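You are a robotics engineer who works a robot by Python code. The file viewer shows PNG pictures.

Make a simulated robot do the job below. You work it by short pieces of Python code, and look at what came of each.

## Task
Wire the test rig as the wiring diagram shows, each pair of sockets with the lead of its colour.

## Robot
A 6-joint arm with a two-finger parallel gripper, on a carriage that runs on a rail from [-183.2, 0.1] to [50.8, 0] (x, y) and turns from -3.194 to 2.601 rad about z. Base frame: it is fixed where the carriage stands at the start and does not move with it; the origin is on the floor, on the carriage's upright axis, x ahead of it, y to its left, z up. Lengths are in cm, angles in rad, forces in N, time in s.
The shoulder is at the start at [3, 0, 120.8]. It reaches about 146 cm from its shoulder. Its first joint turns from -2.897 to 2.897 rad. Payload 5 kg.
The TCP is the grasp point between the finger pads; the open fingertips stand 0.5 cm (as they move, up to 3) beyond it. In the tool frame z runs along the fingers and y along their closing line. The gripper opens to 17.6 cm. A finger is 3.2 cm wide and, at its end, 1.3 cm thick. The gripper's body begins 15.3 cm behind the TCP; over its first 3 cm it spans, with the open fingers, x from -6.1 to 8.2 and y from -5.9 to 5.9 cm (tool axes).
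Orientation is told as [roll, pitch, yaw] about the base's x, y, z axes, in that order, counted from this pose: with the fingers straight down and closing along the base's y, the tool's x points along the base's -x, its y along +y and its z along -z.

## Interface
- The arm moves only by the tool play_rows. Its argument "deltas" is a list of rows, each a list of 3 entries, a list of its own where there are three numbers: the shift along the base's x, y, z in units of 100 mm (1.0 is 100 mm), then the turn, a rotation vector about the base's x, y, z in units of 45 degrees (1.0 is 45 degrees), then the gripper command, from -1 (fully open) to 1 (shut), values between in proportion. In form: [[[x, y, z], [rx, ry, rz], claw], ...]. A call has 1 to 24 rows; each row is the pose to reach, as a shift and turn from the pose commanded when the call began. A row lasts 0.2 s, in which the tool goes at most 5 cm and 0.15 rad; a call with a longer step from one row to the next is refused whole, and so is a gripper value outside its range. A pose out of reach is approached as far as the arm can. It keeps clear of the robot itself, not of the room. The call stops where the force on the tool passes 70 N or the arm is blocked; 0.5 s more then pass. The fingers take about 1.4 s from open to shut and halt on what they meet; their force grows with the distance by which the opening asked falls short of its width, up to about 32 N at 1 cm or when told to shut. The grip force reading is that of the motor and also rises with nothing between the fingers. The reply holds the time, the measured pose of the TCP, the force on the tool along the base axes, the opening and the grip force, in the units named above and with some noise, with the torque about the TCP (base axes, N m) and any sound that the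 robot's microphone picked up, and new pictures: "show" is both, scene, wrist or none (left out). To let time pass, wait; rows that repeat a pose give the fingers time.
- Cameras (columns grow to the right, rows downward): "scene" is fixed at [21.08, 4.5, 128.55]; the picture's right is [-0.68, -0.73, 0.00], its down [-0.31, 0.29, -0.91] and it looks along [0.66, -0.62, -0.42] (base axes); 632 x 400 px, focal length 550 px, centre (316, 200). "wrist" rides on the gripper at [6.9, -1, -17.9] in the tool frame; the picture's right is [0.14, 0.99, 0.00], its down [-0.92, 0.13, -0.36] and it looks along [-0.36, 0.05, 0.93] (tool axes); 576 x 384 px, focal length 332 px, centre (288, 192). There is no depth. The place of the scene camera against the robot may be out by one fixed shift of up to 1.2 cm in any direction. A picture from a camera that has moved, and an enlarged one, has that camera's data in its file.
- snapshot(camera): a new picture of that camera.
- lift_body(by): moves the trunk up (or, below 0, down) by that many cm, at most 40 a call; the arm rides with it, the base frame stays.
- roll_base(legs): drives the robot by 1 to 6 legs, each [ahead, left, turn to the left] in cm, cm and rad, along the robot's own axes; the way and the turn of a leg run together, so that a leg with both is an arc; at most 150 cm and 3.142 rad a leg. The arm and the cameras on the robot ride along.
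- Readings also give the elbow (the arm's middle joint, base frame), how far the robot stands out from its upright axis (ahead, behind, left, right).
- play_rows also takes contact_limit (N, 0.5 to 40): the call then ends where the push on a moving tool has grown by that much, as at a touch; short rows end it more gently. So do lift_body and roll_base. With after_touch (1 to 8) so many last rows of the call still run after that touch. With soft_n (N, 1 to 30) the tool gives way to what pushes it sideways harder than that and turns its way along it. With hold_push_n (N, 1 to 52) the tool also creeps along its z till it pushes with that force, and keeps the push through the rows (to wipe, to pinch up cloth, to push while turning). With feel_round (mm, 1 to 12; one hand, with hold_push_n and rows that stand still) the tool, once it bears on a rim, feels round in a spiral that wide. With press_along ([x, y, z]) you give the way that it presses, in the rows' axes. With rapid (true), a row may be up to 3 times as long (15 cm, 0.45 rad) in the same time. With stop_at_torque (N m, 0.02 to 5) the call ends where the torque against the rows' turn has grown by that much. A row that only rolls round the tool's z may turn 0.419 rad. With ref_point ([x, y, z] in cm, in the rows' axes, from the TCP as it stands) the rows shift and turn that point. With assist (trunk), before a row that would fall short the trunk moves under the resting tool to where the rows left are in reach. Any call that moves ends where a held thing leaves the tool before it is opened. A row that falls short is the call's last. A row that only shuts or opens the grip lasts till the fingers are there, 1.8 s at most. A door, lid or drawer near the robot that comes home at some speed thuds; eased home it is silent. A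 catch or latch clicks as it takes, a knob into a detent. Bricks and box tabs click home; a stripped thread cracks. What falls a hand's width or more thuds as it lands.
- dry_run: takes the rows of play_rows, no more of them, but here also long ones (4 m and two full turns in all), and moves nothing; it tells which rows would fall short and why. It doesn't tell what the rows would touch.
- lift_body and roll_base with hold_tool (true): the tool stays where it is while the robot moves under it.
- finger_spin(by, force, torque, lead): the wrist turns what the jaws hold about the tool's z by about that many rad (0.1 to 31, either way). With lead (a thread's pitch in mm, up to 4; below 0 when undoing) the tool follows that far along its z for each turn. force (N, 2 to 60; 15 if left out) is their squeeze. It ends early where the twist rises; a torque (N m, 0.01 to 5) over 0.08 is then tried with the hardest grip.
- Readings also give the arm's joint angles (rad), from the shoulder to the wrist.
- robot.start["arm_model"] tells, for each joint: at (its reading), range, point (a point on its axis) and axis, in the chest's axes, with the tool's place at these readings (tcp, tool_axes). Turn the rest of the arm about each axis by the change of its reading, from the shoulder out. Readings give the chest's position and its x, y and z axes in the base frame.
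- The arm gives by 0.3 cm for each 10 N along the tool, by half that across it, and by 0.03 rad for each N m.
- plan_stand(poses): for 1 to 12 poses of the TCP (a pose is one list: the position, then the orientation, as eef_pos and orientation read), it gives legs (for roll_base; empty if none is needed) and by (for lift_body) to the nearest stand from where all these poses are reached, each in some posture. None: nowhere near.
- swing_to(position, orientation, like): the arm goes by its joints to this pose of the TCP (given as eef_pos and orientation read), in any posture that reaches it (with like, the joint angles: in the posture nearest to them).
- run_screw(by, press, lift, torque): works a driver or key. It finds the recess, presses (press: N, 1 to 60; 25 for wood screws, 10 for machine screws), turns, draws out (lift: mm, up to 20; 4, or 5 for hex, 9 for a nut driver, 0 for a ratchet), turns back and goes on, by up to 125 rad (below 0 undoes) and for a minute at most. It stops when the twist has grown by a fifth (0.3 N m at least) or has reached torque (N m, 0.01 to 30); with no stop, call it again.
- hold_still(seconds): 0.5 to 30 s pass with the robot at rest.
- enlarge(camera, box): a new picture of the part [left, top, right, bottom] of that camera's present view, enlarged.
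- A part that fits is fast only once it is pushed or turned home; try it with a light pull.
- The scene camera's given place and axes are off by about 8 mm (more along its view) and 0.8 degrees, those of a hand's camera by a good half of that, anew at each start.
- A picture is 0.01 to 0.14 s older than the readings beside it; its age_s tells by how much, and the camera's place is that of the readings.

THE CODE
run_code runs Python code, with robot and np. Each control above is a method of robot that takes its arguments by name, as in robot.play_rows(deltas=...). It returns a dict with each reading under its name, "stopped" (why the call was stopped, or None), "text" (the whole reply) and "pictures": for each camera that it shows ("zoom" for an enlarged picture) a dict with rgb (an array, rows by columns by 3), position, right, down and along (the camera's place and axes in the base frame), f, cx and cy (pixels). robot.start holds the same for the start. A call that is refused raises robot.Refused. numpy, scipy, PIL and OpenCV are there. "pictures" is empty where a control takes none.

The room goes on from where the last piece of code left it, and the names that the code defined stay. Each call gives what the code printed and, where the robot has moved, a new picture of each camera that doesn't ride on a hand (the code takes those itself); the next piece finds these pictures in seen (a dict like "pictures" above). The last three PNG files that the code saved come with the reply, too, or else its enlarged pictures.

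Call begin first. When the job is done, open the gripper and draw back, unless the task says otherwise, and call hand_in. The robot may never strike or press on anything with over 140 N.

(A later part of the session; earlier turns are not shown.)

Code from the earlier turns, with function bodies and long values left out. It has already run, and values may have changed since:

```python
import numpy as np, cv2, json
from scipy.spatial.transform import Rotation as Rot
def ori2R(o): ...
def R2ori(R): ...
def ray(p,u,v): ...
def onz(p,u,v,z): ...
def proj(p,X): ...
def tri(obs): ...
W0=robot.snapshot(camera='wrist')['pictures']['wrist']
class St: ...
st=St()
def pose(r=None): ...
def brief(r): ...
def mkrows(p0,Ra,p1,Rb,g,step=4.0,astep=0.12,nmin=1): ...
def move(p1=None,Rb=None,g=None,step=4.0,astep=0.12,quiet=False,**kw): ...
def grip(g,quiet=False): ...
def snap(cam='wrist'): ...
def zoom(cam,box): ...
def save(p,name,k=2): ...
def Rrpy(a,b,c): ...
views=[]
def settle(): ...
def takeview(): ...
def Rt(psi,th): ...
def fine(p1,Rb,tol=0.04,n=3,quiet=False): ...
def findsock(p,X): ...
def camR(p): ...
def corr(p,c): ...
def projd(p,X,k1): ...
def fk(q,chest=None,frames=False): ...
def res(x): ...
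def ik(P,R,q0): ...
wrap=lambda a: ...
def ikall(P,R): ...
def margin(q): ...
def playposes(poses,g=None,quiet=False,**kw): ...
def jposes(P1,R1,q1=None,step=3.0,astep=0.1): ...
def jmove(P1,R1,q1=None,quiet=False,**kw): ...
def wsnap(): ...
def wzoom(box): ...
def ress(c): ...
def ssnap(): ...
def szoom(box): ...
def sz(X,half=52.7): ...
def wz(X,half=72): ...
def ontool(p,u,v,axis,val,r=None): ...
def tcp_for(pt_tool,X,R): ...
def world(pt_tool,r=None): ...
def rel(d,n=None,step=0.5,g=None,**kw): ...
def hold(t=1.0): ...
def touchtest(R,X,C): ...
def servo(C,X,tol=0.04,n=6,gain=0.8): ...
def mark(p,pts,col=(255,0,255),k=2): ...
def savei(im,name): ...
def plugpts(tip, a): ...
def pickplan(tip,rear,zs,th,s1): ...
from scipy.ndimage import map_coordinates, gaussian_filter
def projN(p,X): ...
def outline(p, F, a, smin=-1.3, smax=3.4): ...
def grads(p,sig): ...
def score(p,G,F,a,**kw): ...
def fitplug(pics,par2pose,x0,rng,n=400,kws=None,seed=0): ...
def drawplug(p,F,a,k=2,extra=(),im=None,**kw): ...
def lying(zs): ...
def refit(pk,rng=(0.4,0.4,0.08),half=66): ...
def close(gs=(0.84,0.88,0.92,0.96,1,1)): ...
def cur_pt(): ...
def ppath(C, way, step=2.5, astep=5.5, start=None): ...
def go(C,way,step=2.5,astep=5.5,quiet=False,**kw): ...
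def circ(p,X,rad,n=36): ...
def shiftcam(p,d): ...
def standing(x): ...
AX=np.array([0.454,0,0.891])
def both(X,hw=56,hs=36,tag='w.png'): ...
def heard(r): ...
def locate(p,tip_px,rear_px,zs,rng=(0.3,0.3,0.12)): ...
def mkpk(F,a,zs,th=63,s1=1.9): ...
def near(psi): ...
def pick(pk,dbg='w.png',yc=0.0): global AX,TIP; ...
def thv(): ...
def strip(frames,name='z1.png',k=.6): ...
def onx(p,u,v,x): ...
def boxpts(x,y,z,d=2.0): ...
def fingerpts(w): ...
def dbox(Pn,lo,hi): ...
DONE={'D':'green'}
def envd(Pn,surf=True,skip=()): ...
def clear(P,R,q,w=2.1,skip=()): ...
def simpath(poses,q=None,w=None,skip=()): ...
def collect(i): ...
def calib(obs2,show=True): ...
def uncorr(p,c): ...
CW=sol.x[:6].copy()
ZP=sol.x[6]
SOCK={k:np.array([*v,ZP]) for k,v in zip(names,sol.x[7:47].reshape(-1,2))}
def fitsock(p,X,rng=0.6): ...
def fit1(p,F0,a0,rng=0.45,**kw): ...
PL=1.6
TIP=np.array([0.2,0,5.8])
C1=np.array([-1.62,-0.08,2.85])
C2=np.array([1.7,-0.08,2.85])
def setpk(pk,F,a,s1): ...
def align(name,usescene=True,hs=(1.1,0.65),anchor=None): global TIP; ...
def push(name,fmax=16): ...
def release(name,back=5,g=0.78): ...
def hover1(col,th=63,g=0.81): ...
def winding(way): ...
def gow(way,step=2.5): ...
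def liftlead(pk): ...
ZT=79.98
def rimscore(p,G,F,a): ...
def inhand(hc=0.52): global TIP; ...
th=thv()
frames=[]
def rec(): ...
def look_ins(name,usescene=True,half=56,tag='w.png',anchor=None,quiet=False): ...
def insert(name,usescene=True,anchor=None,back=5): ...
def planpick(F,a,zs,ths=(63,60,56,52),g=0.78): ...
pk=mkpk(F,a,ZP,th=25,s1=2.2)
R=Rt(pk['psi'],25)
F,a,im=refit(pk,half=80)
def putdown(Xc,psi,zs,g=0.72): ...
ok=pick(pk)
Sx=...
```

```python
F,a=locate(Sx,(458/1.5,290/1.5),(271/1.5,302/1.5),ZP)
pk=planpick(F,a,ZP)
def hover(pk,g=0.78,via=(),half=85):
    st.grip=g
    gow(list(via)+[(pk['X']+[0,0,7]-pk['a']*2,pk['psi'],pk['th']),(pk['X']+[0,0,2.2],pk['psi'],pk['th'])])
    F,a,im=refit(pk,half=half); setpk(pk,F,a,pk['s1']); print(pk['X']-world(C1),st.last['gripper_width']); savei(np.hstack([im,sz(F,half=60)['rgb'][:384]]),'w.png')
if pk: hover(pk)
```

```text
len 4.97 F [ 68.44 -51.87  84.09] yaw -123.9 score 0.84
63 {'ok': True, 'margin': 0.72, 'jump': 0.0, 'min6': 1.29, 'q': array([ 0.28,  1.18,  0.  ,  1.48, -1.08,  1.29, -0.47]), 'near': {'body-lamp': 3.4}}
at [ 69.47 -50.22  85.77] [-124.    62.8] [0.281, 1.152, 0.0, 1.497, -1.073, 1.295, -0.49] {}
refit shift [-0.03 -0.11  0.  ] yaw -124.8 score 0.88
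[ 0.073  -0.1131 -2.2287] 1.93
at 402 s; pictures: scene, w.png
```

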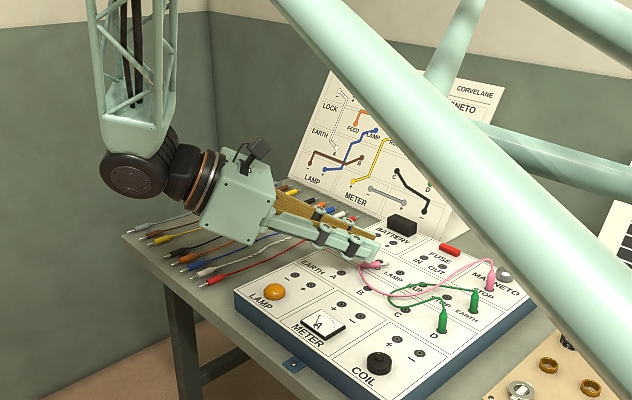

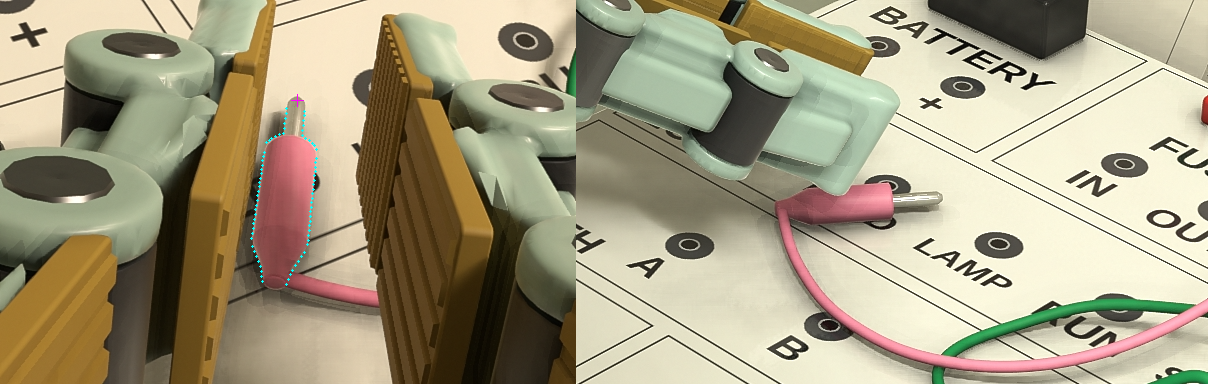

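```python
def sph(root,az,el,r=24.0):
    az,el=np.radians([az,el]); return SOCK[root]+[0,0,3.5]+r*np.array([np.cos(el)*np.cos(az),np.cos(el)*np.sin(az),np.sin(el)])
def rec(): frames.append(szoom([300,60,632,400])['rgb'])
ok=pick(pk); print(ok); frames=[]
if ok:
    ps,t0=cur_pt(); go(C1,[(world(C1)+[0,0,4],ps,t0)],step=0.7,quiet=True)
    savei(inhand(0.47),'z2.png'); RP=TIP-AX*5.1; th=thv()
    for way in([(sph('MSTOP',30,45,22),-110,55),(sph('MSTOP',30,75,24.5),-100,50),(sph('MSTOP',-170,80,25),-90,45)],[(sph('MSTOP',-170,55,25),-90,45),(sph('MSTOP',-175,30,24.5),-90,40)],[(sph('MSTOP',-185,30,16),-90,20),([48,-56,96],-90,-10)],[(SOCK['STOP']+[0,-0.5,11],-90,th),(SOCK['STOP']+[0,0,5.1+2.2],-90,th)]):
        go(RP,way,step=1.5,contact_limit=5); rec()
    strip(frames,k=.8)
```

```text
refit shift [0.07 0.16 0.  ] yaw -124.8 score 0.9
refit shift [0.02 0.01 0.  ] yaw -124.7 score 0.84
err before descent [ 0.02 -0.1  -1.33]
refit shift [ 0.04 -0.08  0.  ] yaw -124.8 score 0.82
touch True [-0.4 -0.1  0.5] err [ 0.04 -0.02  0.01]
pos [70.61, -48.7, 86.27] ori [0.009, 1.096, 0.986] F [-0.4, 0.0, -0.7] T [0.01, 0.04, 0.0] w 0.98 gf 31.5 stop None [ 0.08  0.25 -0.04]
TIP [ 0.55 -0.05  5.83] AX [0.457 0.    0.889]
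True
inhand s1 1.77 y -0.10 score 0.87 TIP [ 0.34 -0.1   5.64]
at [ 49.6  -60.1  111.59] [-89.8  45.1] [0.674, 0.469, 0.0, 2.178, -1.663, 0.59, -0.735] w 0.98 F [0.13, 0.14, -0.36]
at [ 32.69 -61.22  99.39] [-90.1  39.8] [0.939, 0.574, 0.0, 2.419, -2.37, 0.583, -0.169] w 0.98 F [-0.32, 0.08, -0.22]
Traceback (most recent call last):
  File "code46", line 9, in <module>
    go(RP,way,step=1.5,contact_limit=5); rec()
    ~~^^^^^^^^^^^^^^^^^^^^^^^^^^^^^^^^^
  File "code20", line 25, in go
    assert sm['ok'] and sm['jump']<0.6,sm
           ^^^^^^^^^^^^^^^^^^^^^^^^^^^
AssertionError: {'ok': True, 'margin': 0.17, 'jump': 0.62, 'min6': 0.21, 'q': array([ 0.96,  0.75,  0.  ,  1.78,  0.15,  0.76, -2.64]), 'near': {}}
at 441 s; pictures: scene, w.png, z2.png
```

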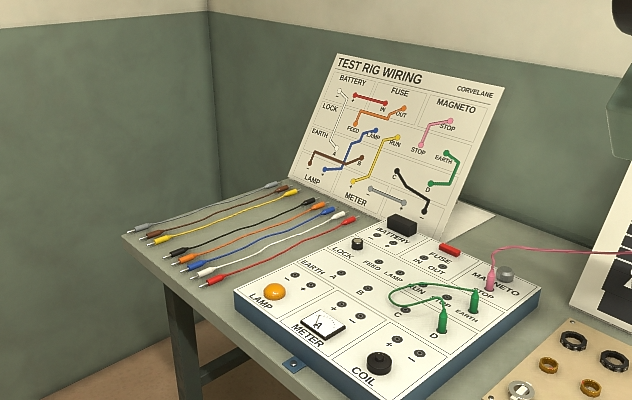

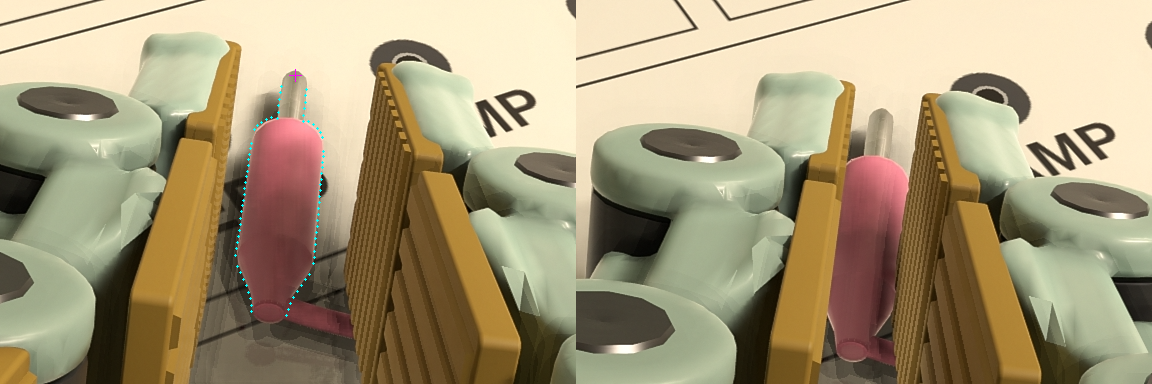

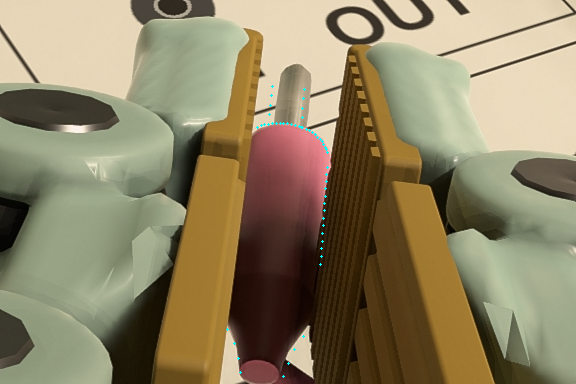

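```python
TIP[1]=-0.05; frames=[]
for way in([(sph('MSTOP',-185,32,18),-120,35),([44,-57,96],-120,5),([49,-56,96],-100,-15)],[(SOCK['STOP']+[0,-0.5,11],-90,th),(SOCK['STOP']+[0,0,5.1+2.2],-90,th)]):
    go(RP,way,step=1.5,astep=4); rec()
strip(frames,k=.8)
e,tt,rs=look_ins('STOP')
```

```text
at [ 48.97 -56.06  95.98] [-100.2  -15.2] [0.99, 0.771, 0.0, 1.742, 0.25, 0.834, -2.571] w 0.98 F [-0.39, 0.46, 0.13]
at [ 56.66 -52.96  90.91] [-89.6 -27. ] [0.918, 0.956, 0.0, 1.511, 0.312, 1.082, -2.698] w 0.98 F [-0.02, 0.17, -0.33]
shift [-0.1 -0.1] 1.71 | off [-0.21  0.02  2.25] res 0.9 tilt 0.029 sc 0.76 | tool [ 0.33 -0.05  5.67]
at 450 s; pictures: scene, z1.png, w.png
```

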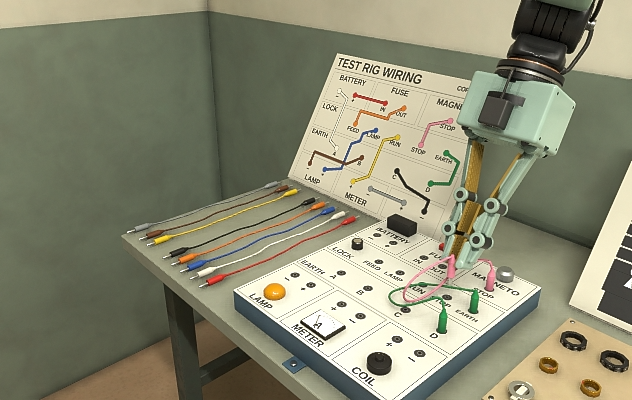

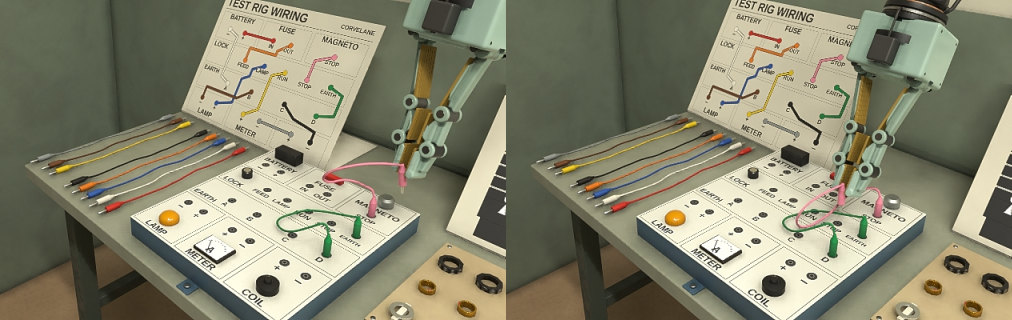

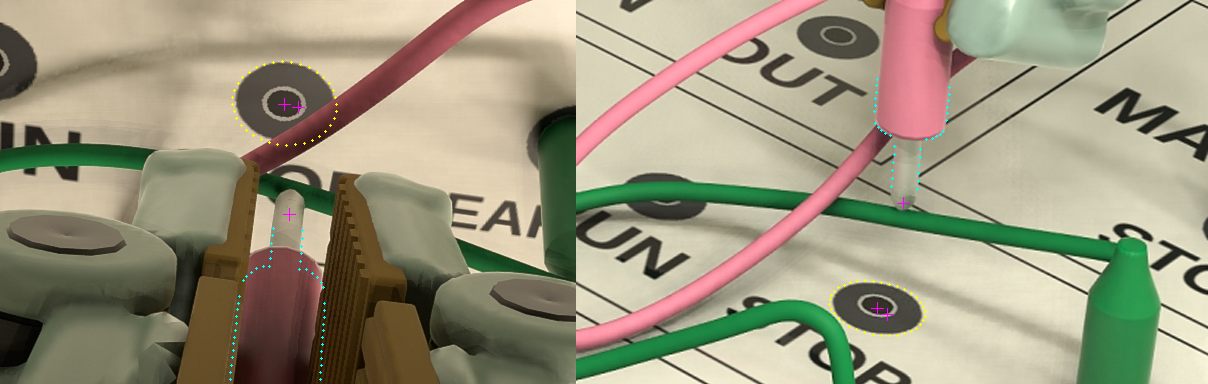

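```python
frames=[]
go(RP,[(SOCK['STOP']+[0,-0.5,13],-90,th),([46,-56,96],-95,th),(sph('MSTOP',168,20,22),-100,th),(sph('MSTOP',168,14,25.2),-100,th)],step=1.5,astep=4); rec()
hold(25); rec()
go(RP,[(sph('MSTOP',160,20,18),-100,th)],step=1.0); rec()
go(RP,[(sph('MSTOP',125,28,17),-100,th)],step=1.0); rec()
go(RP,[(sph('MSTOP',85,32,15),-95,th)],step=1.0); rec()
go(RP,[(SOCK['STOP']+[0,0,11],-90,th)],step=1.0); rec()
savei(np.vstack([np.hstack(frames[:3]),np.hstack(frames[3:])]),'z1.png')
```

```text
at [ 29.92 -54.35  93.02] [-100.   -27.1] [1.248, 0.805, 0.0, 1.862, 0.271, 0.916, -2.857] w 0.98 F [0.28, 0.33, -0.38]
at [ 37.88 -53.61  93.29] [-100.2  -27.3] [1.154, 0.82, 0.0, 1.813, 0.337, 0.934, -2.806] w 0.98 F [-0.03, -0.04, -0.27]
at [ 45.1  -47.01  94.98] [-99.8 -27.1] [1.025, 0.778, 0.0, 1.868, 0.391, 0.904, -2.731] w 0.98 F [-0.22, -0.21, 0.1]
at [ 54.79 -46.72  95.  ] [-95.2 -27.2] [0.906, 0.838, 0.0, 1.703, 0.379, 0.997, -2.66] w 0.98 F [-0.24, -0.41, 0.41]
at [ 56.64 -53.15  94.49] [-89.9 -27.3] [0.922, 0.92, 0.0, 1.504, 0.312, 1.127, -2.688] w 0.98 F [-0.31, 0.04, 0.1]
at 491 s; pictures: scene, z1.png
```

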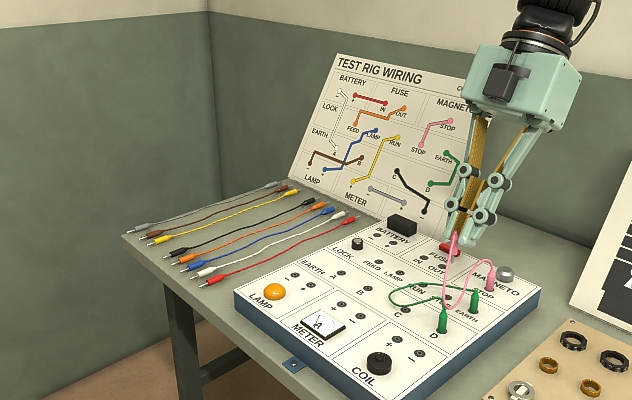

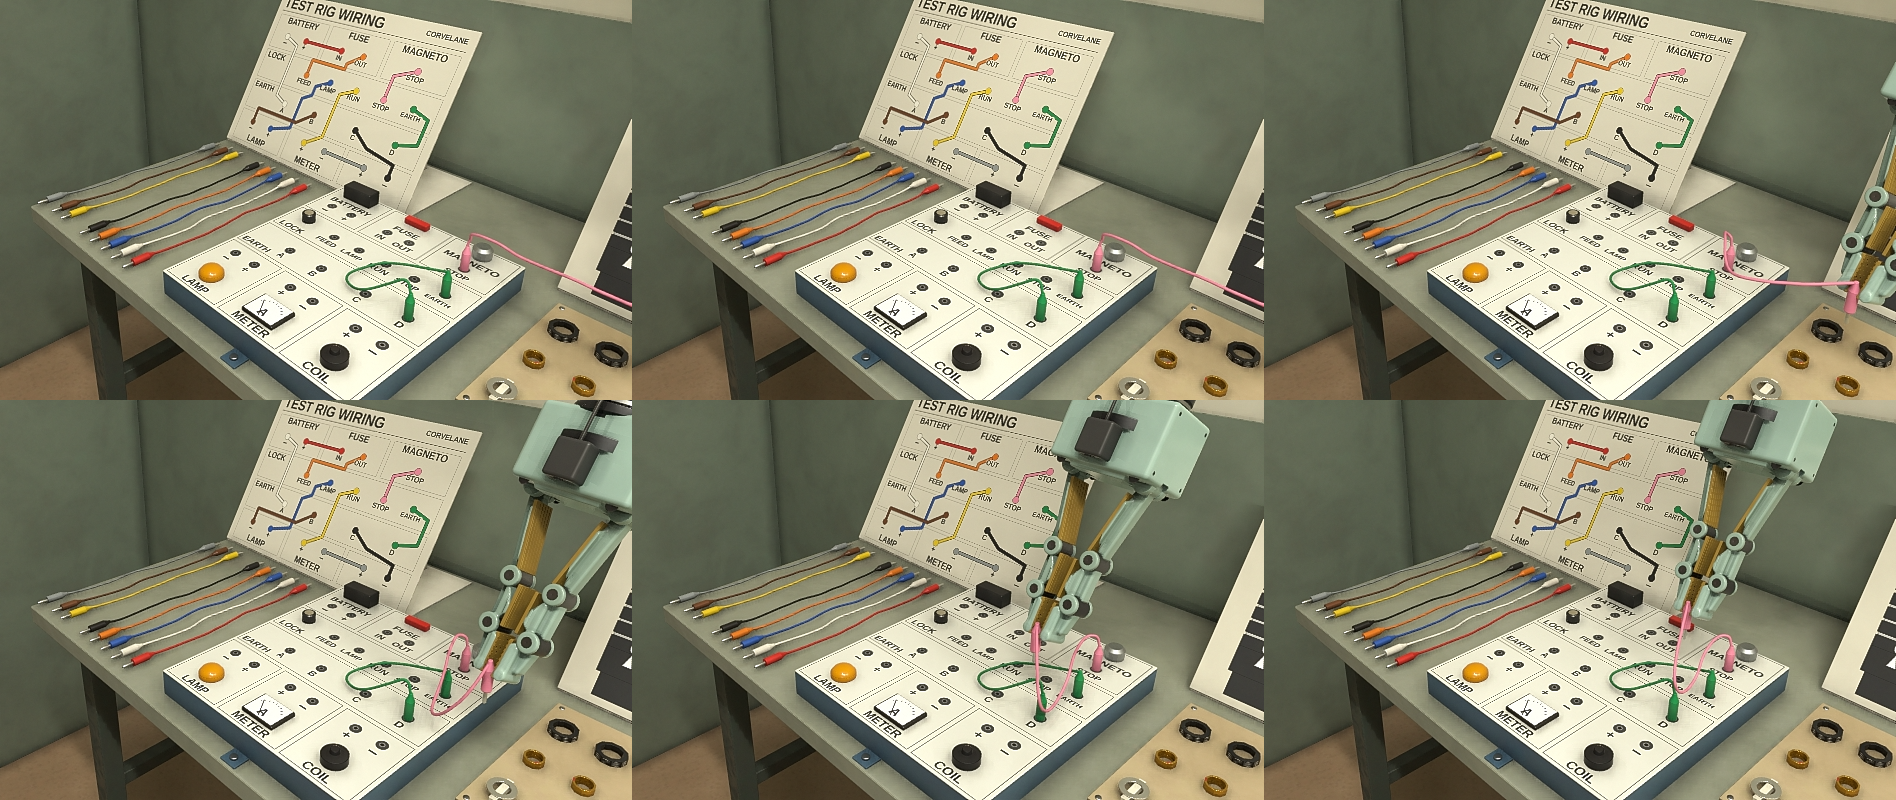

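```python
go(TIP,[(SOCK['STOP']+[0,0,2.0],-90,th)],step=0.7)
e,tt,rs=look_ins('STOP'); save(sz(SOCK['STOP']+[0,2,3],half=70),'z1.png',1.3)
```

```text
at [ 57.02 -53.12  85.59] [-90.4 -26.9] [0.918, 0.96, 0.0, 1.508, 0.316, 1.082, -2.69] w 0.98 F [-0.08, -0.21, -0.13]
shift [-0.08 -0.02] 1.81 | off [ 0.26 -0.03  2.02] res 0.7 tilt -0.078 sc 0.89 | tool [ 0.33 -0.05  5.68]
at 493 s; pictures: scene, w.png, z1.png
```

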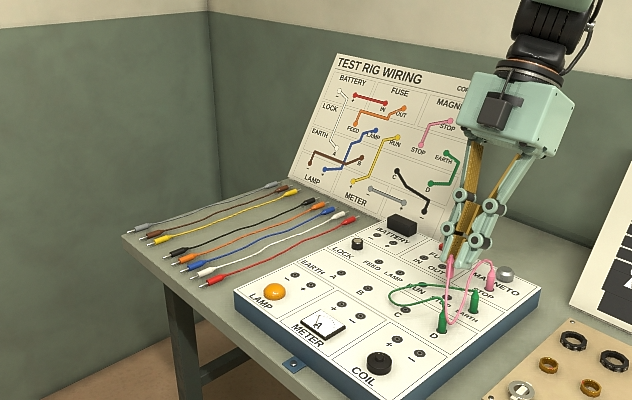

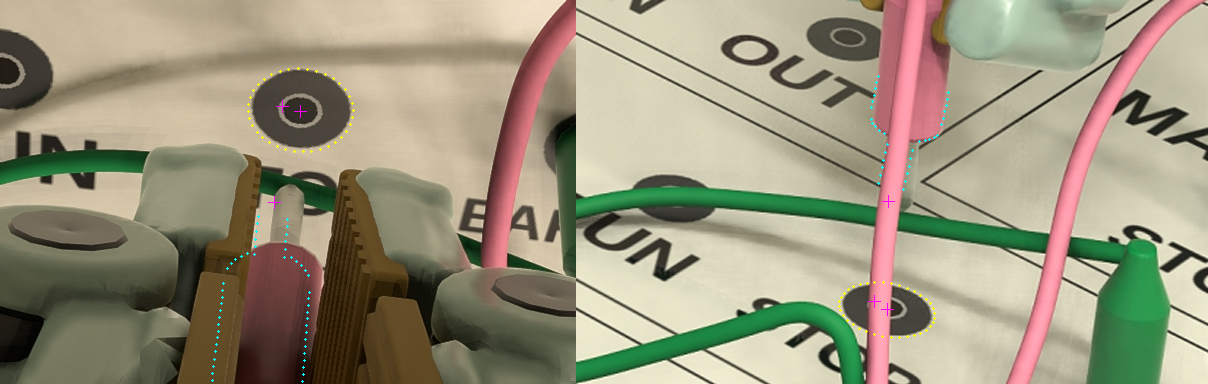

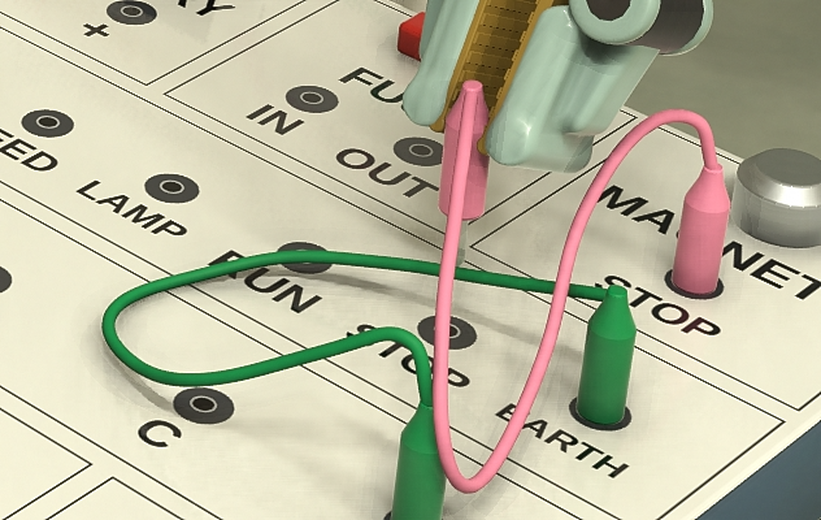

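```python
Ms=[];ts=[]
for r_,w_ in views:
    P,R=pose(r_); Ms.append(Rot.from_matrix(R.T@camR(w_))); ts.append(R.T@(w_['position']-P))
ts=np.array(ts); print(np.median(ts,0),ts.std(0))
MT=np.median(ts,0); MR=Rot.from_rotvec(np.median([m.as_rotvec() for m in Ms],0)).as_matrix(); print(MR.round(3))
def sync(p):
    U,_,Vt=np.linalg.svd(camR(p)@MR.T); R=U@Vt; P=np.array(p['position'])-R@MT
    st.last=dict(st.last); st.last['eef_pos']=[round(float(v),3) for v in P]; st.last['orientation']=[round(float(v),4) for v in R2ori(R)]
def wsnap(): p=snap(); sync(p); return corr(p,CW)
def wzoom(box): p=zoom('wrist',box); sync(p); return corr(p,CW)
print(st.last['eef_pos'],st.last['orientation']); wsnap(); print(st.last['eef_pos'],st.last['orientation'])
def settle():
    for i in range(4):
        p0=np.array(st.last['eef_pos']); r=robot.hold_still(seconds=0.5); st.last=r
        if np.linalg.norm(p0-r['eef_pos'])<0.035: break
    return r
def look_ins(name,usescene=True,half=56,tag='w.png',anchor=None,quiet=False):
    X=SOCK[name]; tip=world(TIP)
    w=wz((tip+X)/2+[0,0,0.8],half=half); tip=world(TIP); P,R=pose(); a0=R@AX
    s_=sz((tip+X)/2+[0,0,1],half=36)
    Xa=X if anchor is None else SOCK[anchor]
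    Xs,sc=fitsock(w,Xa,rng=0.45); d=Xa-Xs; w=shiftcam(w,d)
    tipw=tip+d; Fw=tipw-a0*PL
    vw=tipw-w['position'];vw/=np.linalg.norm(vw); nw=np.cross(a0,vw);nw/=np.linalg.norm(nw)
    A=[];b=[]
    for n_ in(nw,np.cross(vw,nw)): A.append(n_/0.04);b.append(n_@tipw/0.04)
    A.append(vw/0.1);b.append(vw@tipw/0.1)
    Fs,as_,ssn,ts=Fw,a0,0,0
    if usescene:
        Fs,as_,ssn,ns,ts=fit1(s_,Fw,a0,rng=0.22,smax=0.8); tips=Fs+as_*PL
        vs=tips-s_['position'];vs/=np.linalg.norm(vs)
        A.append(ns/0.05);b.append(ns@tips/0.05); m=np.cross(vs,ns);A.append(m/0.15);b.append(m@tips/0.15)
    A=np.array(A);b=np.array(b);t2=np.linalg.lstsq(A,b,rcond=None)[0]; rs=A@t2-b
    im=[]
    for p,F,a,kw in((w,Fw,a0,{}),(s_,Fs,as_,dict(smax=0.8))):
        i_=drawplug(p,F,a,k=1,extra=[X,np.array([t2[0],t2[1],X[2]])],**kw)
        for u,v in circ(p,X,0.755)[0]: cv2.circle(i_,(int(u),int(v)),1,(255,255,0),-1)
        im.append(i_[:384])
    st.im=np.hstack(im); savei(st.im,tag); st.socksc=sc
    tt=TIP+R.T@(vw*(vw@(t2-tipw)))
    if not quiet: print('shift',d[:2].round(2),round(sc,2),'| off',(t2-X).round(2),'res',np.abs(rs).max().round(1),'tilt',round(ts,3),'sc',round(ssn,2),'| tool',tt.round(2))
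    return t2-X,tt,np.abs(rs).max()+(9 if sc<1.1 else 0)
settle(); savei(inhand(0.47),'z1.png'); TIP[1]+=0.03
e,tt,rs=look_ins('STOP',usescene=False)
```

```text
[  6.9304  -0.9783 -17.8434] [0.0927 0.0847 0.0565]
[[ 0.138 -0.923 -0.359]
 [ 0.99   0.129  0.05 ]
 [ 0.    -0.363  0.932]]
[56.98, -55.37, 90.77] [0.006, -0.47, 1.561]
[56.856, -55.379, 90.849] [0.0061, -0.4695, 1.5614]
inhand s1 1.97 y 0.11 score 0.82 TIP [0.43 0.11 5.81]
shift [-0.08 -0.02] 1.81 | off [-0.04 -0.07  1.93] res 0.0 tilt 0 sc 0 | tool [0.43 0.14 5.81]
at 494 s; pictures: scene, z1.png, w.png
```

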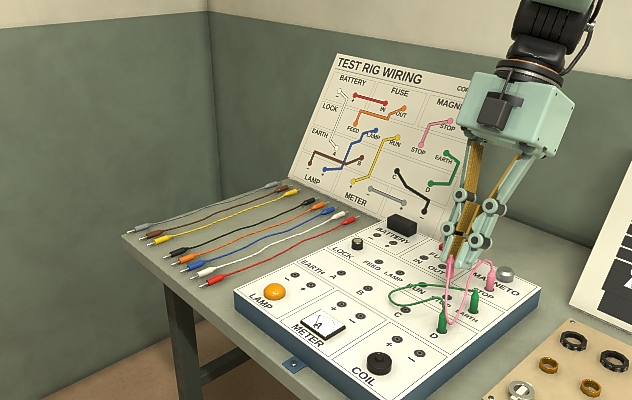

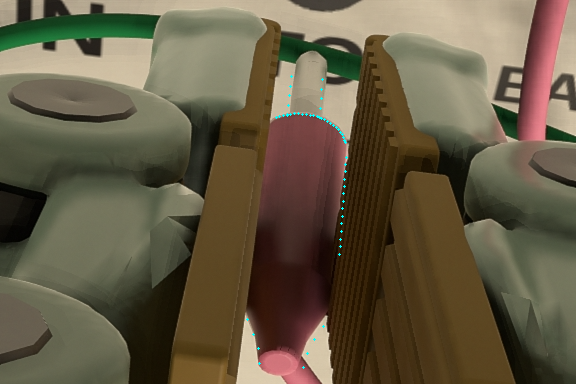

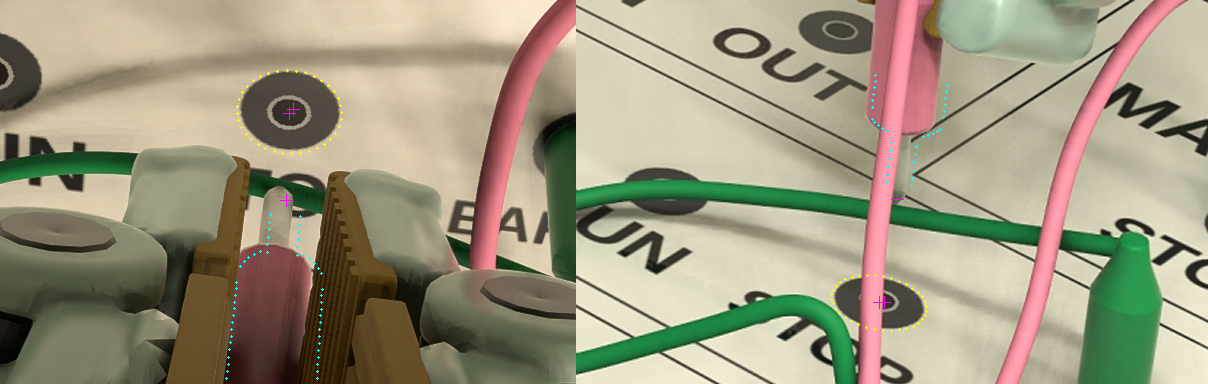

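```python
for i in range(8):
    r=robot.hold_still(seconds=0.5); rr=robot.snapshot(camera='wrist'); p=rr['pictures']['wrist']; P,R=pose(r)
    z_=zoom('wrist',[240,130,350,203]); Xs,sc=fitsock(corr(z_,CW),SOCK['STOP'],rng=0.3)
    print(r['eef_pos'],r['orientation'],'| cam',p['position'],'zoomcam',z_['position'],'| rel',(R.T@(p['position']-P)).round(2),Rot.from_matrix(MR.T@R.T@camR(p)).as_rotvec().round(3),'| sock',(Xs-SOCK['STOP'])[:2].round(2),proj(corr(z_,CW),Xs).round(1),z_['cx'],z_['cy'])
print(rr['text'],rr['taken'])
```

```text
[56.98, -55.37, 90.78] [0.006, -0.47, 1.561] | cam [ 57.8  -69.64 103.62] zoomcam [ 57.8  -69.64 103.62] | rel [  6.9   -0.85 -17.91] [ 0.  0. -0.] | sock [0.07 0.02] [274.8  35.6] 251.3 325.5
[56.98, -55.37, 90.78] [0.006, -0.47, 1.561] | cam [ 57.81 -69.64 103.62] zoomcam [ 57.81 -69.64 103.62] | rel [  6.9   -0.86 -17.91] [ 0.  0. -0.] | sock [0.08 0.02] [275.3  35.7] 251.3 325.5
[56.98, -55.37, 90.77] [0.006, -0.47, 1.561] | cam [ 57.81 -69.64 103.62] zoomcam [ 57.81 -69.64 103.62] | rel [  6.9   -0.86 -17.92] [ 0.  0. -0.] | sock [0.09 0.02] [274.5  35.6] 251.3 325.5
[56.98, -55.37, 90.77] [0.006, -0.47, 1.561] | cam [ 57.8  -69.64 103.62] zoomcam [ 57.8  -69.64 103.62] | rel [  6.9   -0.85 -17.92] [ 0.  0. -0.] | sock [0.07 0.02] [274.8  35.6] 251.3 325.5
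[56.98, -55.37, 90.78] [0.006, -0.47, 1.561] | cam [ 57.81 -69.64 103.62] zoomcam [ 57.81 -69.64 103.62] | rel [  6.9   -0.86 -17.91] [ 0.  0. -0.] | sock [0.08 0.02] [275.2  35.7] 251.3 325.5
[56.98, -55.37, 90.77] [0.006, -0.47, 1.561] | cam [ 57.8  -69.64 103.62] zoomcam [ 57.8  -69.64 103.62] | rel [  6.9   -0.85 -17.92] [ 0.  0. -0.] | sock [0.07 0.02] [274.8  35.5] 251.3 325.5
[56.98, -55.37, 90.77] [0.006, -0.47, 1.561] | cam [ 57.8  -69.64 103.62] zoomcam [ 57.8  -69.64 103.62] | rel [  6.9   -0.85 -17.92] [ 0.  0. -0.] | sock [0.07 0.02] [274.8  35.6] 251.3 325.5
[56.98, -55.37, 90.77] [0.006, -0.47, 1.561] | cam [ 57.81 -69.64 103.62] zoomcam [ 57.81 -69.64 103.62] | rel [  6.9   -0.86 -17.92] [ 0.  0. -0.] | sock [0.08 0.02] [275.3  35.7] 251.3 325.5
taken
at 498 s; pictures: scene, 736_zoom.png, 739_zoom.png, 742_zoom.png
```

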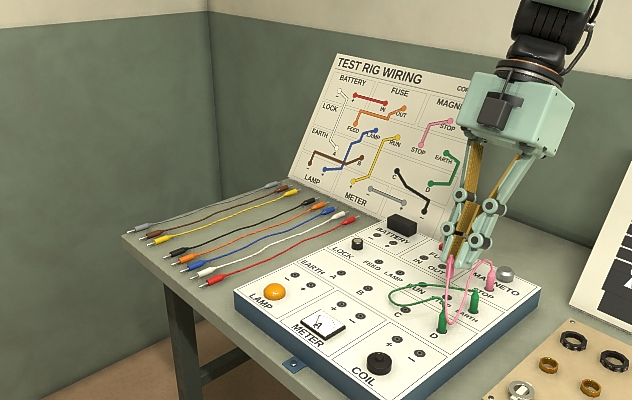

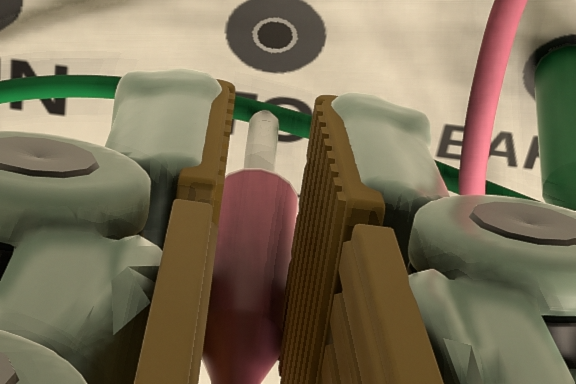

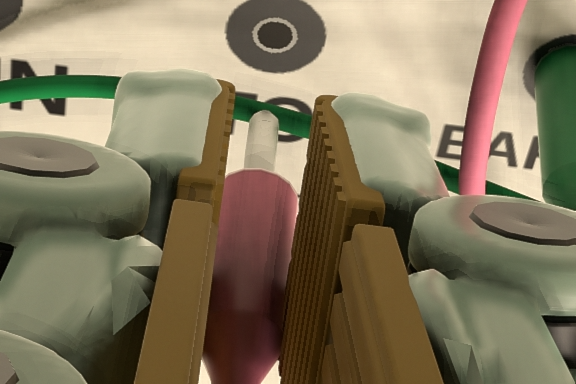

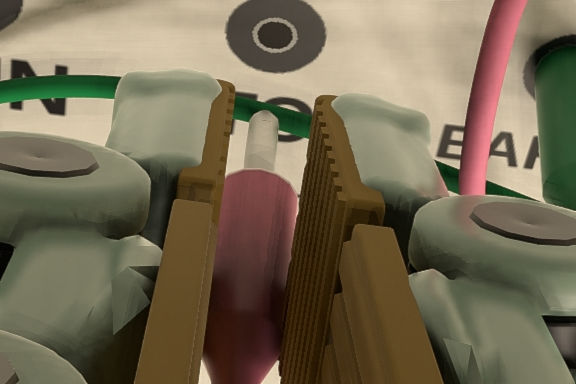

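```python
def inhand(hc=0.5):
    global TIP,AX
    a0=AX*[1,0,1];a0/=np.linalg.norm(a0)
    up=np.array([a0[2],0,-a0[0]]); base=C1*[1,0,1]+up*hc
    w=wz(world(base+a0*1.2),half=52); P,R=pose(); G=grads(w,1.6)
    f=lambda s_,y,yw:rimscore(w,G,P+R@(base+a0*s_+[0,y,0]),R@(a0+[0,yw,0]))
    best=max((f(s_,y,0)[0],s_,y,0) for s_ in np.arange(1.4,2.6,0.025) for y in np.arange(-0.3,0.25,0.015))
    best=max((f(s_,y,yw)[0],s_,y,yw) for s_ in best[1]+np.arange(-.05,.06,0.0125) for y in best[2]+np.arange(-0.05,0.051,0.01) for yw in np.arange(-.03,.031,.01))
    F=base+a0*best[1]+[0,best[2],0]; AX=a0+[0,best[3],0]; TIP=F+AX*PL
    im=w['rgb'].copy()
    for u,v in f(*best[1:])[1]: cv2.circle(im,(int(u),int(v)),1,(0,255,255),-1)
    print('inhand s1 %.2f y %.2f yaw %.2f score %.2f'%(best[1],best[2],best[3],best[0]),'TIP',TIP.round(2)); return im
savei(inhand(),'z1.png')
ok=insert('STOP',usescene=False)
if ok:
    P,R=pose(); rel(-R[:,2]*5+[0,0,5],step=1.5);settle()
save(sz(SOCK['STOP']+[0,2,3],half=70),'z2.png',1.3)
```

```text
inhand s1 2.00 y -0.01 yaw 0.03 score 0.92 TIP [0.47 0.03 5.82]
{'finger-EARTH': 0.9} 0.3
shift [-0.08 -0.02] 1.85 | off [ 0.06 -0.1   1.91] res 0.0 tilt 0 sc 0 | tool [0.47 0.03 5.82]
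shift [-0.09  0.05] 1.84 | off [-0.05  0.05  1.  ] res 0.0 tilt 0 sc 0 | tool [0.47 0.03 5.82]
shift [-0.04 -0.12] 1.91 | off [-0.   -0.06  0.7 ] res 0.0 tilt 0 sc 0 | tool [0.47 0.03 5.82]
0.06:-0.3 0.29:0.4 0.30:0.6 0.59:2.4 0.63:3.2 0.81:1.4 0.97:2.4 1.04:3.9 1.16:6.7 1.21:8.0 1.33:7.5 1.45:8.7 1.47:11.8* | snap True f [-1.2 -1.6 11.8] C2 gap 0.6
pull [-0.1 -0.1 -3.1] rise 0.17 []
rest [-0.  -0.7  2.4]
NOT INSERTED
at 521 s; pictures: scene, z1.png, w.png, z2.png
```

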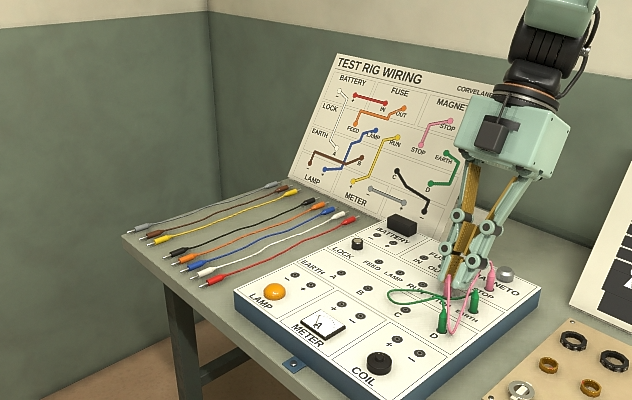

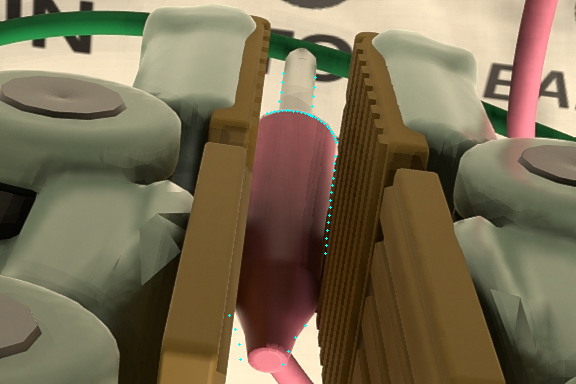

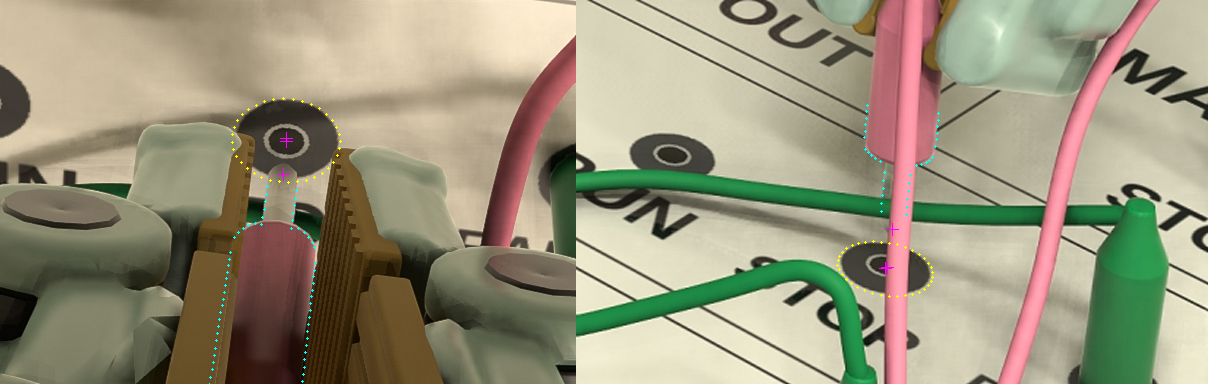

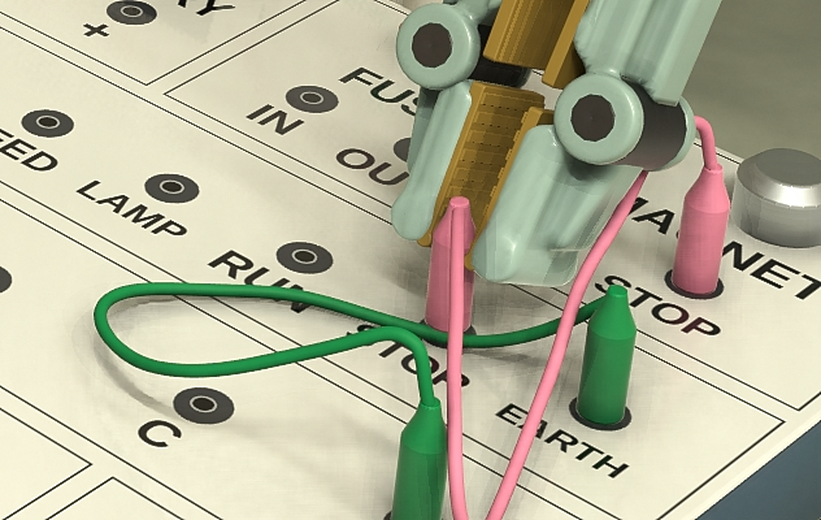

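```python
for i in range(5):
    r=rel([0,0,-0.12],n=1); f=hold(0.5); print(f.round(1),round(world(TIP)[2]-ZP,2),heard(r))
    if f[2]>12: break
rel([0,0,0.35],n=2); print(hold(0.5))
release('STOP'); P,R=pose(); rel(-R[:,2]*3+[0,0,3],step=1.5);settle()
both(SOCK['STOP']+[0,0,1.5],hw=60,hs=36)
def push(name,fmax=17):
    e=st.e; z0=world(TIP)[2]-e[2]; f0=hold(1); snapd=False; log=[]
    r=rel([-e[0]*.4,-e[1]*.4,-(e[2]-0.1)],step=0.15,contact_limit=4)
    for i in range(24):
        r=rel([0,0,-0.15],n=1); h=heard(r); f=hold(0.5)-f0; h+=heard(st.last); dep=z0-world(TIP)[2]
        log.append('%.1f:%.0f%s'%(dep,f[2],'*' if h else '')); snapd|=any('snap' in x for x in h)
        if dep<0.4 and f[2]>5.5: print('BLOCKED',log,f); rel([0,0,1.0],step=0.3); settle(); return False
        if np.hypot(f[0],f[1])>8: print('SIDE LOAD',log,f); return False
        if (snapd and f[2]>12) or f[2]>fmax: break
    print(' '.join(log),'| snap',snapd,'f',f.round(1),'C2 gap',round(world(C2)[2]-ZP,2))
    zb=world(TIP)[2]
    if not snapd:
        rel([0,0,0.3],n=2); settle(); return False
    for i in range(10):
        r=rel([0,0,0.25 if f[2]>7 else 0.08],n=1); f=hold(0.5)-f0
        if f[2]<-1.2: break
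    rise=world(TIP)[2]-zb; fp=f[2]; hh=heard(r)
    rel([0,0,-0.25],n=2); print('pull',f.round(1),'rise',round(rise,2),hh,'rest',(hold(0.5)-f0).round(1))
    return fp<-1.2 and rise<0.28 and not hh
```

```text
[-0.2  0.   5.7] -1.3 []
[-0.4  0.8  7.8] -1.61 []
[-0.1  0.9  7.1] -1.52 []
[-0.7 -0.3  8.3] -1.67 []
[-1.6 -0.9 11.4] -1.66 []
[-0.06 -0.01  2.98]
at 533 s; pictures: scene, w.png
```

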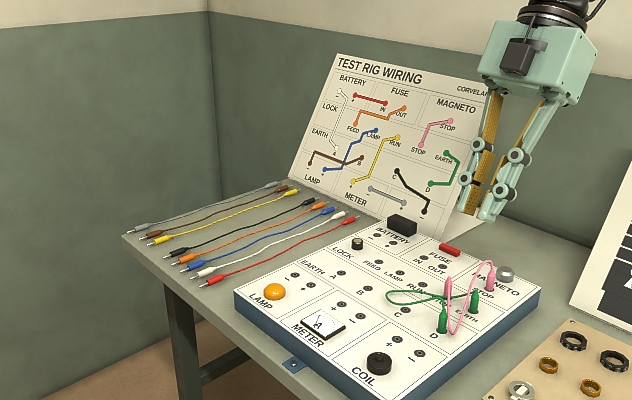

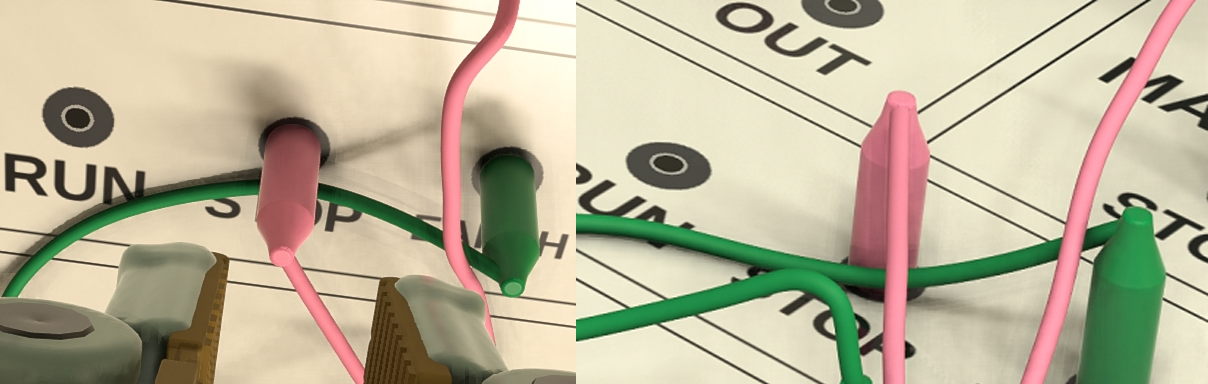

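```python
go(C1,[([62,-50,104],-90,10)])
def socketcheck(keys=None):
    w=wsnap(); ds=[]
    for k in keys or SOCK:
        if k in DONE: continue
        b=findsock(w,SOCK[k])
        if b: ds.append(onz(w,*b[1],ZP)-SOCK[k])
    print(len(ds),np.median(ds,0).round(2) if ds else None); return w
grip(0,quiet=True); settle(); w=socketcheck(); save(w,'z1.png',1.6)
r=robot.roll_base(legs=[[12,0,0]]); st.last=r; print(r['text']); print({k:v for k,v in r['pictures']['scene'].items() if k!='rgb'})
settle(); w=socketcheck()
```

```text
at [ 62.13 -49.89 103.88] [-89.7  10.3] [0.653, 0.59, 0.0, 1.833, -0.243, 0.623, -2.035] w 1.92 F [0.22, -0.54, 0.31]
11 [0.14 0.04 0.  ]
time_s: 539.2
eef_pos: [73.98, -50.95, 107.03]
orientation: [0.0, 0.178, 1.571]
wrist_force: [0.5, -0.2, -0.3]
ft_torque: [0.01, 0.0, -0.06]
gripper_width: 8.76
grasp_force: 0.0
joint angles: [0.653, 0.59, 0.0, 1.833, -0.244, 0.623, -2.035]
elbow: [46.6, -24.17, 172.2]
trunk travel left (down, up): [-17.5, 17.5]
robot x, y, heading: [11.85, 0.16, 0.002]
stands out: [69.3, 218.2, 36.0, 56.3]
chest position: [11.85, -0.02, 120.78]
chest axes: [[1.0, 0.0001, -0.0001], [-0.0001, 1.0, 0.0], [0.0001, 0.0, 1.0]]
{'position': array([ 21.08,   4.5 , 128.55]), 'right': array([-0.6804, -0.7329,  0.    ]), 'down': array([-0.31  ,  0.2878, -0.9061]), 'along': array([ 0.6641, -0.6165, -0.423 ]), 'f': 549.5, 'cx': 316.0, 'cy': 200.0, 'age_s': 0.096}
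11 [0.11 0.   0.  ]
at 541 s; pictures: scene, z1.png
```

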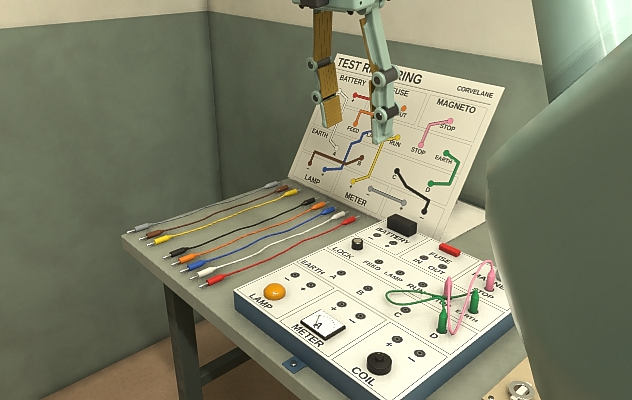

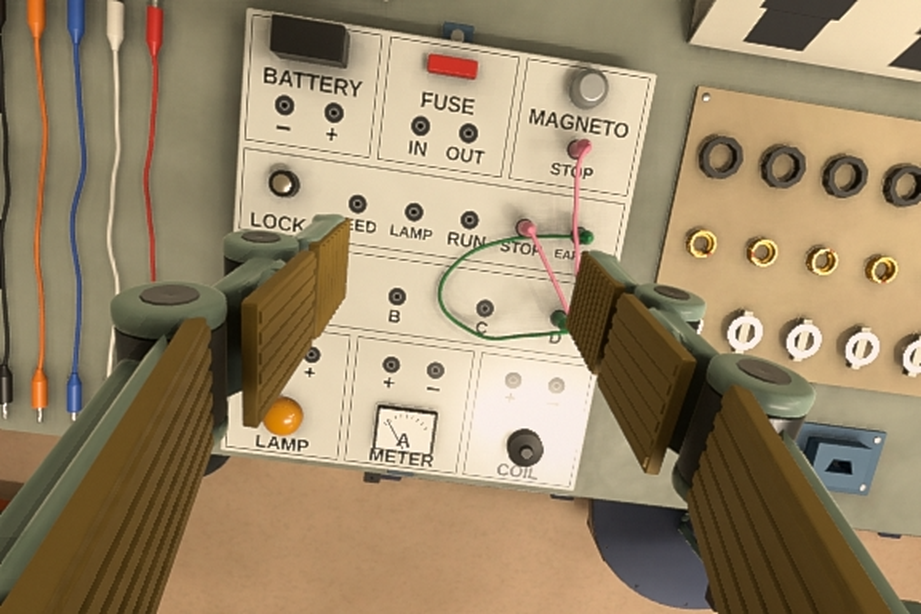

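```python
w0=corr(W0,CW); print(onz(w0,535/2,645/2,0),onz(w0,755/2,668/2,0))
w3=corr(views[3][1],CW); print('back wall',onz(w3,800-576,755-384,ZT),onz(w3,880-576,762-384,ZT))
xw=onz(w0,535/2,645/2,0)[0]
_envd=envd
def envd(Pn,surf=True,skip=()):
    D=_envd(Pn,surf,skip); D['wallx']=xw-3-Pn[:,0]; return D
pk=hover1('grey'); pk['s1']=2.0; print(pk['psi'],pk['X'])
hover(pk,g=0.81,via=[([95,-52,100],pk['psi'],50)])
```

```text
[173.0924 -24.486    0.    ] [172.6928  29.4477  -0.    ]
back wall [ 55.7827 -87.9625  79.98  ] [ 67.8994 -87.6522  79.98  ]
-91.68731621008459 [110.2691 -63.138   79.98  ]
at [110.15 -63.11  82.21] [-91.6  62.9] [0.318, 1.363, 0.0, 0.983, -1.396, 1.049, -0.911] {}
refit shift [0.33 0.36 0.  ] yaw -92.7 score 0.49
[ 0.3199  0.4439 -1.9995] 1.68
at 546 s; pictures: scene, w.png
```

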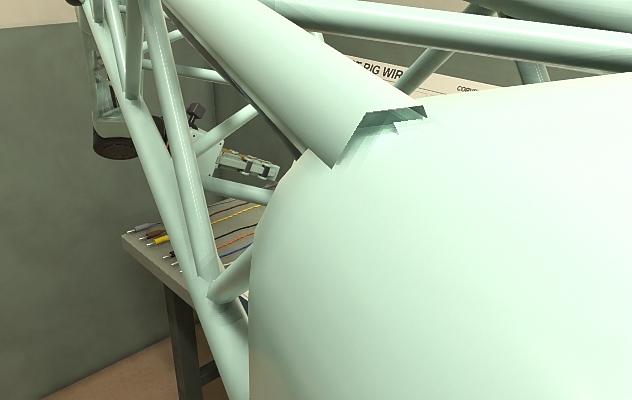

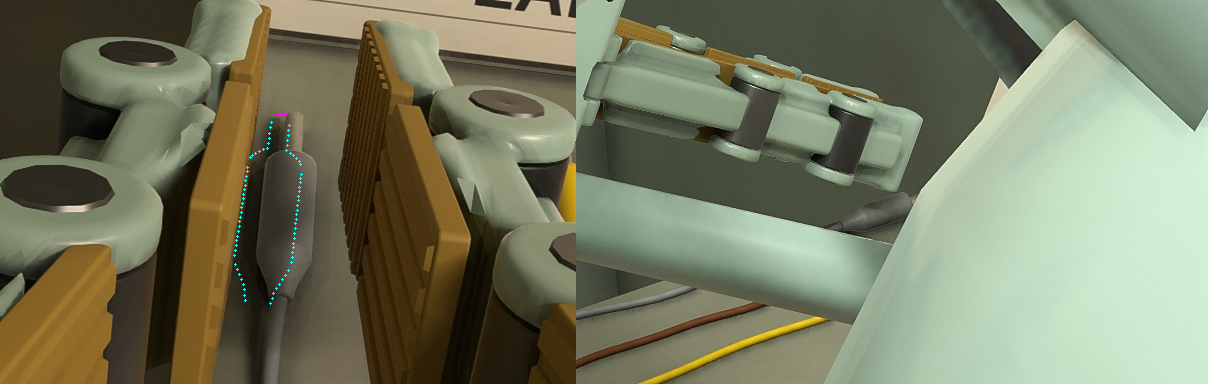

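```python
st.cap=9
def score(p,G,F,a,**kw):
    pts,nr=outline(p,F,a,**kw); co=[pts[:,1]-.5,pts[:,0]-.5]
    g=np.stack([map_coordinates(G[0][...,c],co,order=1)*nr[:,0]+map_coordinates(G[1][...,c],co,order=1)*nr[:,1] for c in range(4)],1)
    v=np.sqrt(np.linalg.norm(g,axis=1)+0.01)
    return np.mean(st.cap*np.tanh(v/st.cap))
st.cap=0.5
F=pk['tip']-pk['a']*1.55+[-0.28,0,0]; setpk(pk,F,pk['a'],2.0)
F,a,im=refit(pk,rng=(0.12,0.15,0.04),half=60); savei(im,'w.png'); save(wz(F-a,half=60),'z1.png',1)
```

```text
refit shift [-0.06 -0.06  0.  ] yaw -91.4 score 0.4
at 546 s; pictures: w.png, z1.png
```

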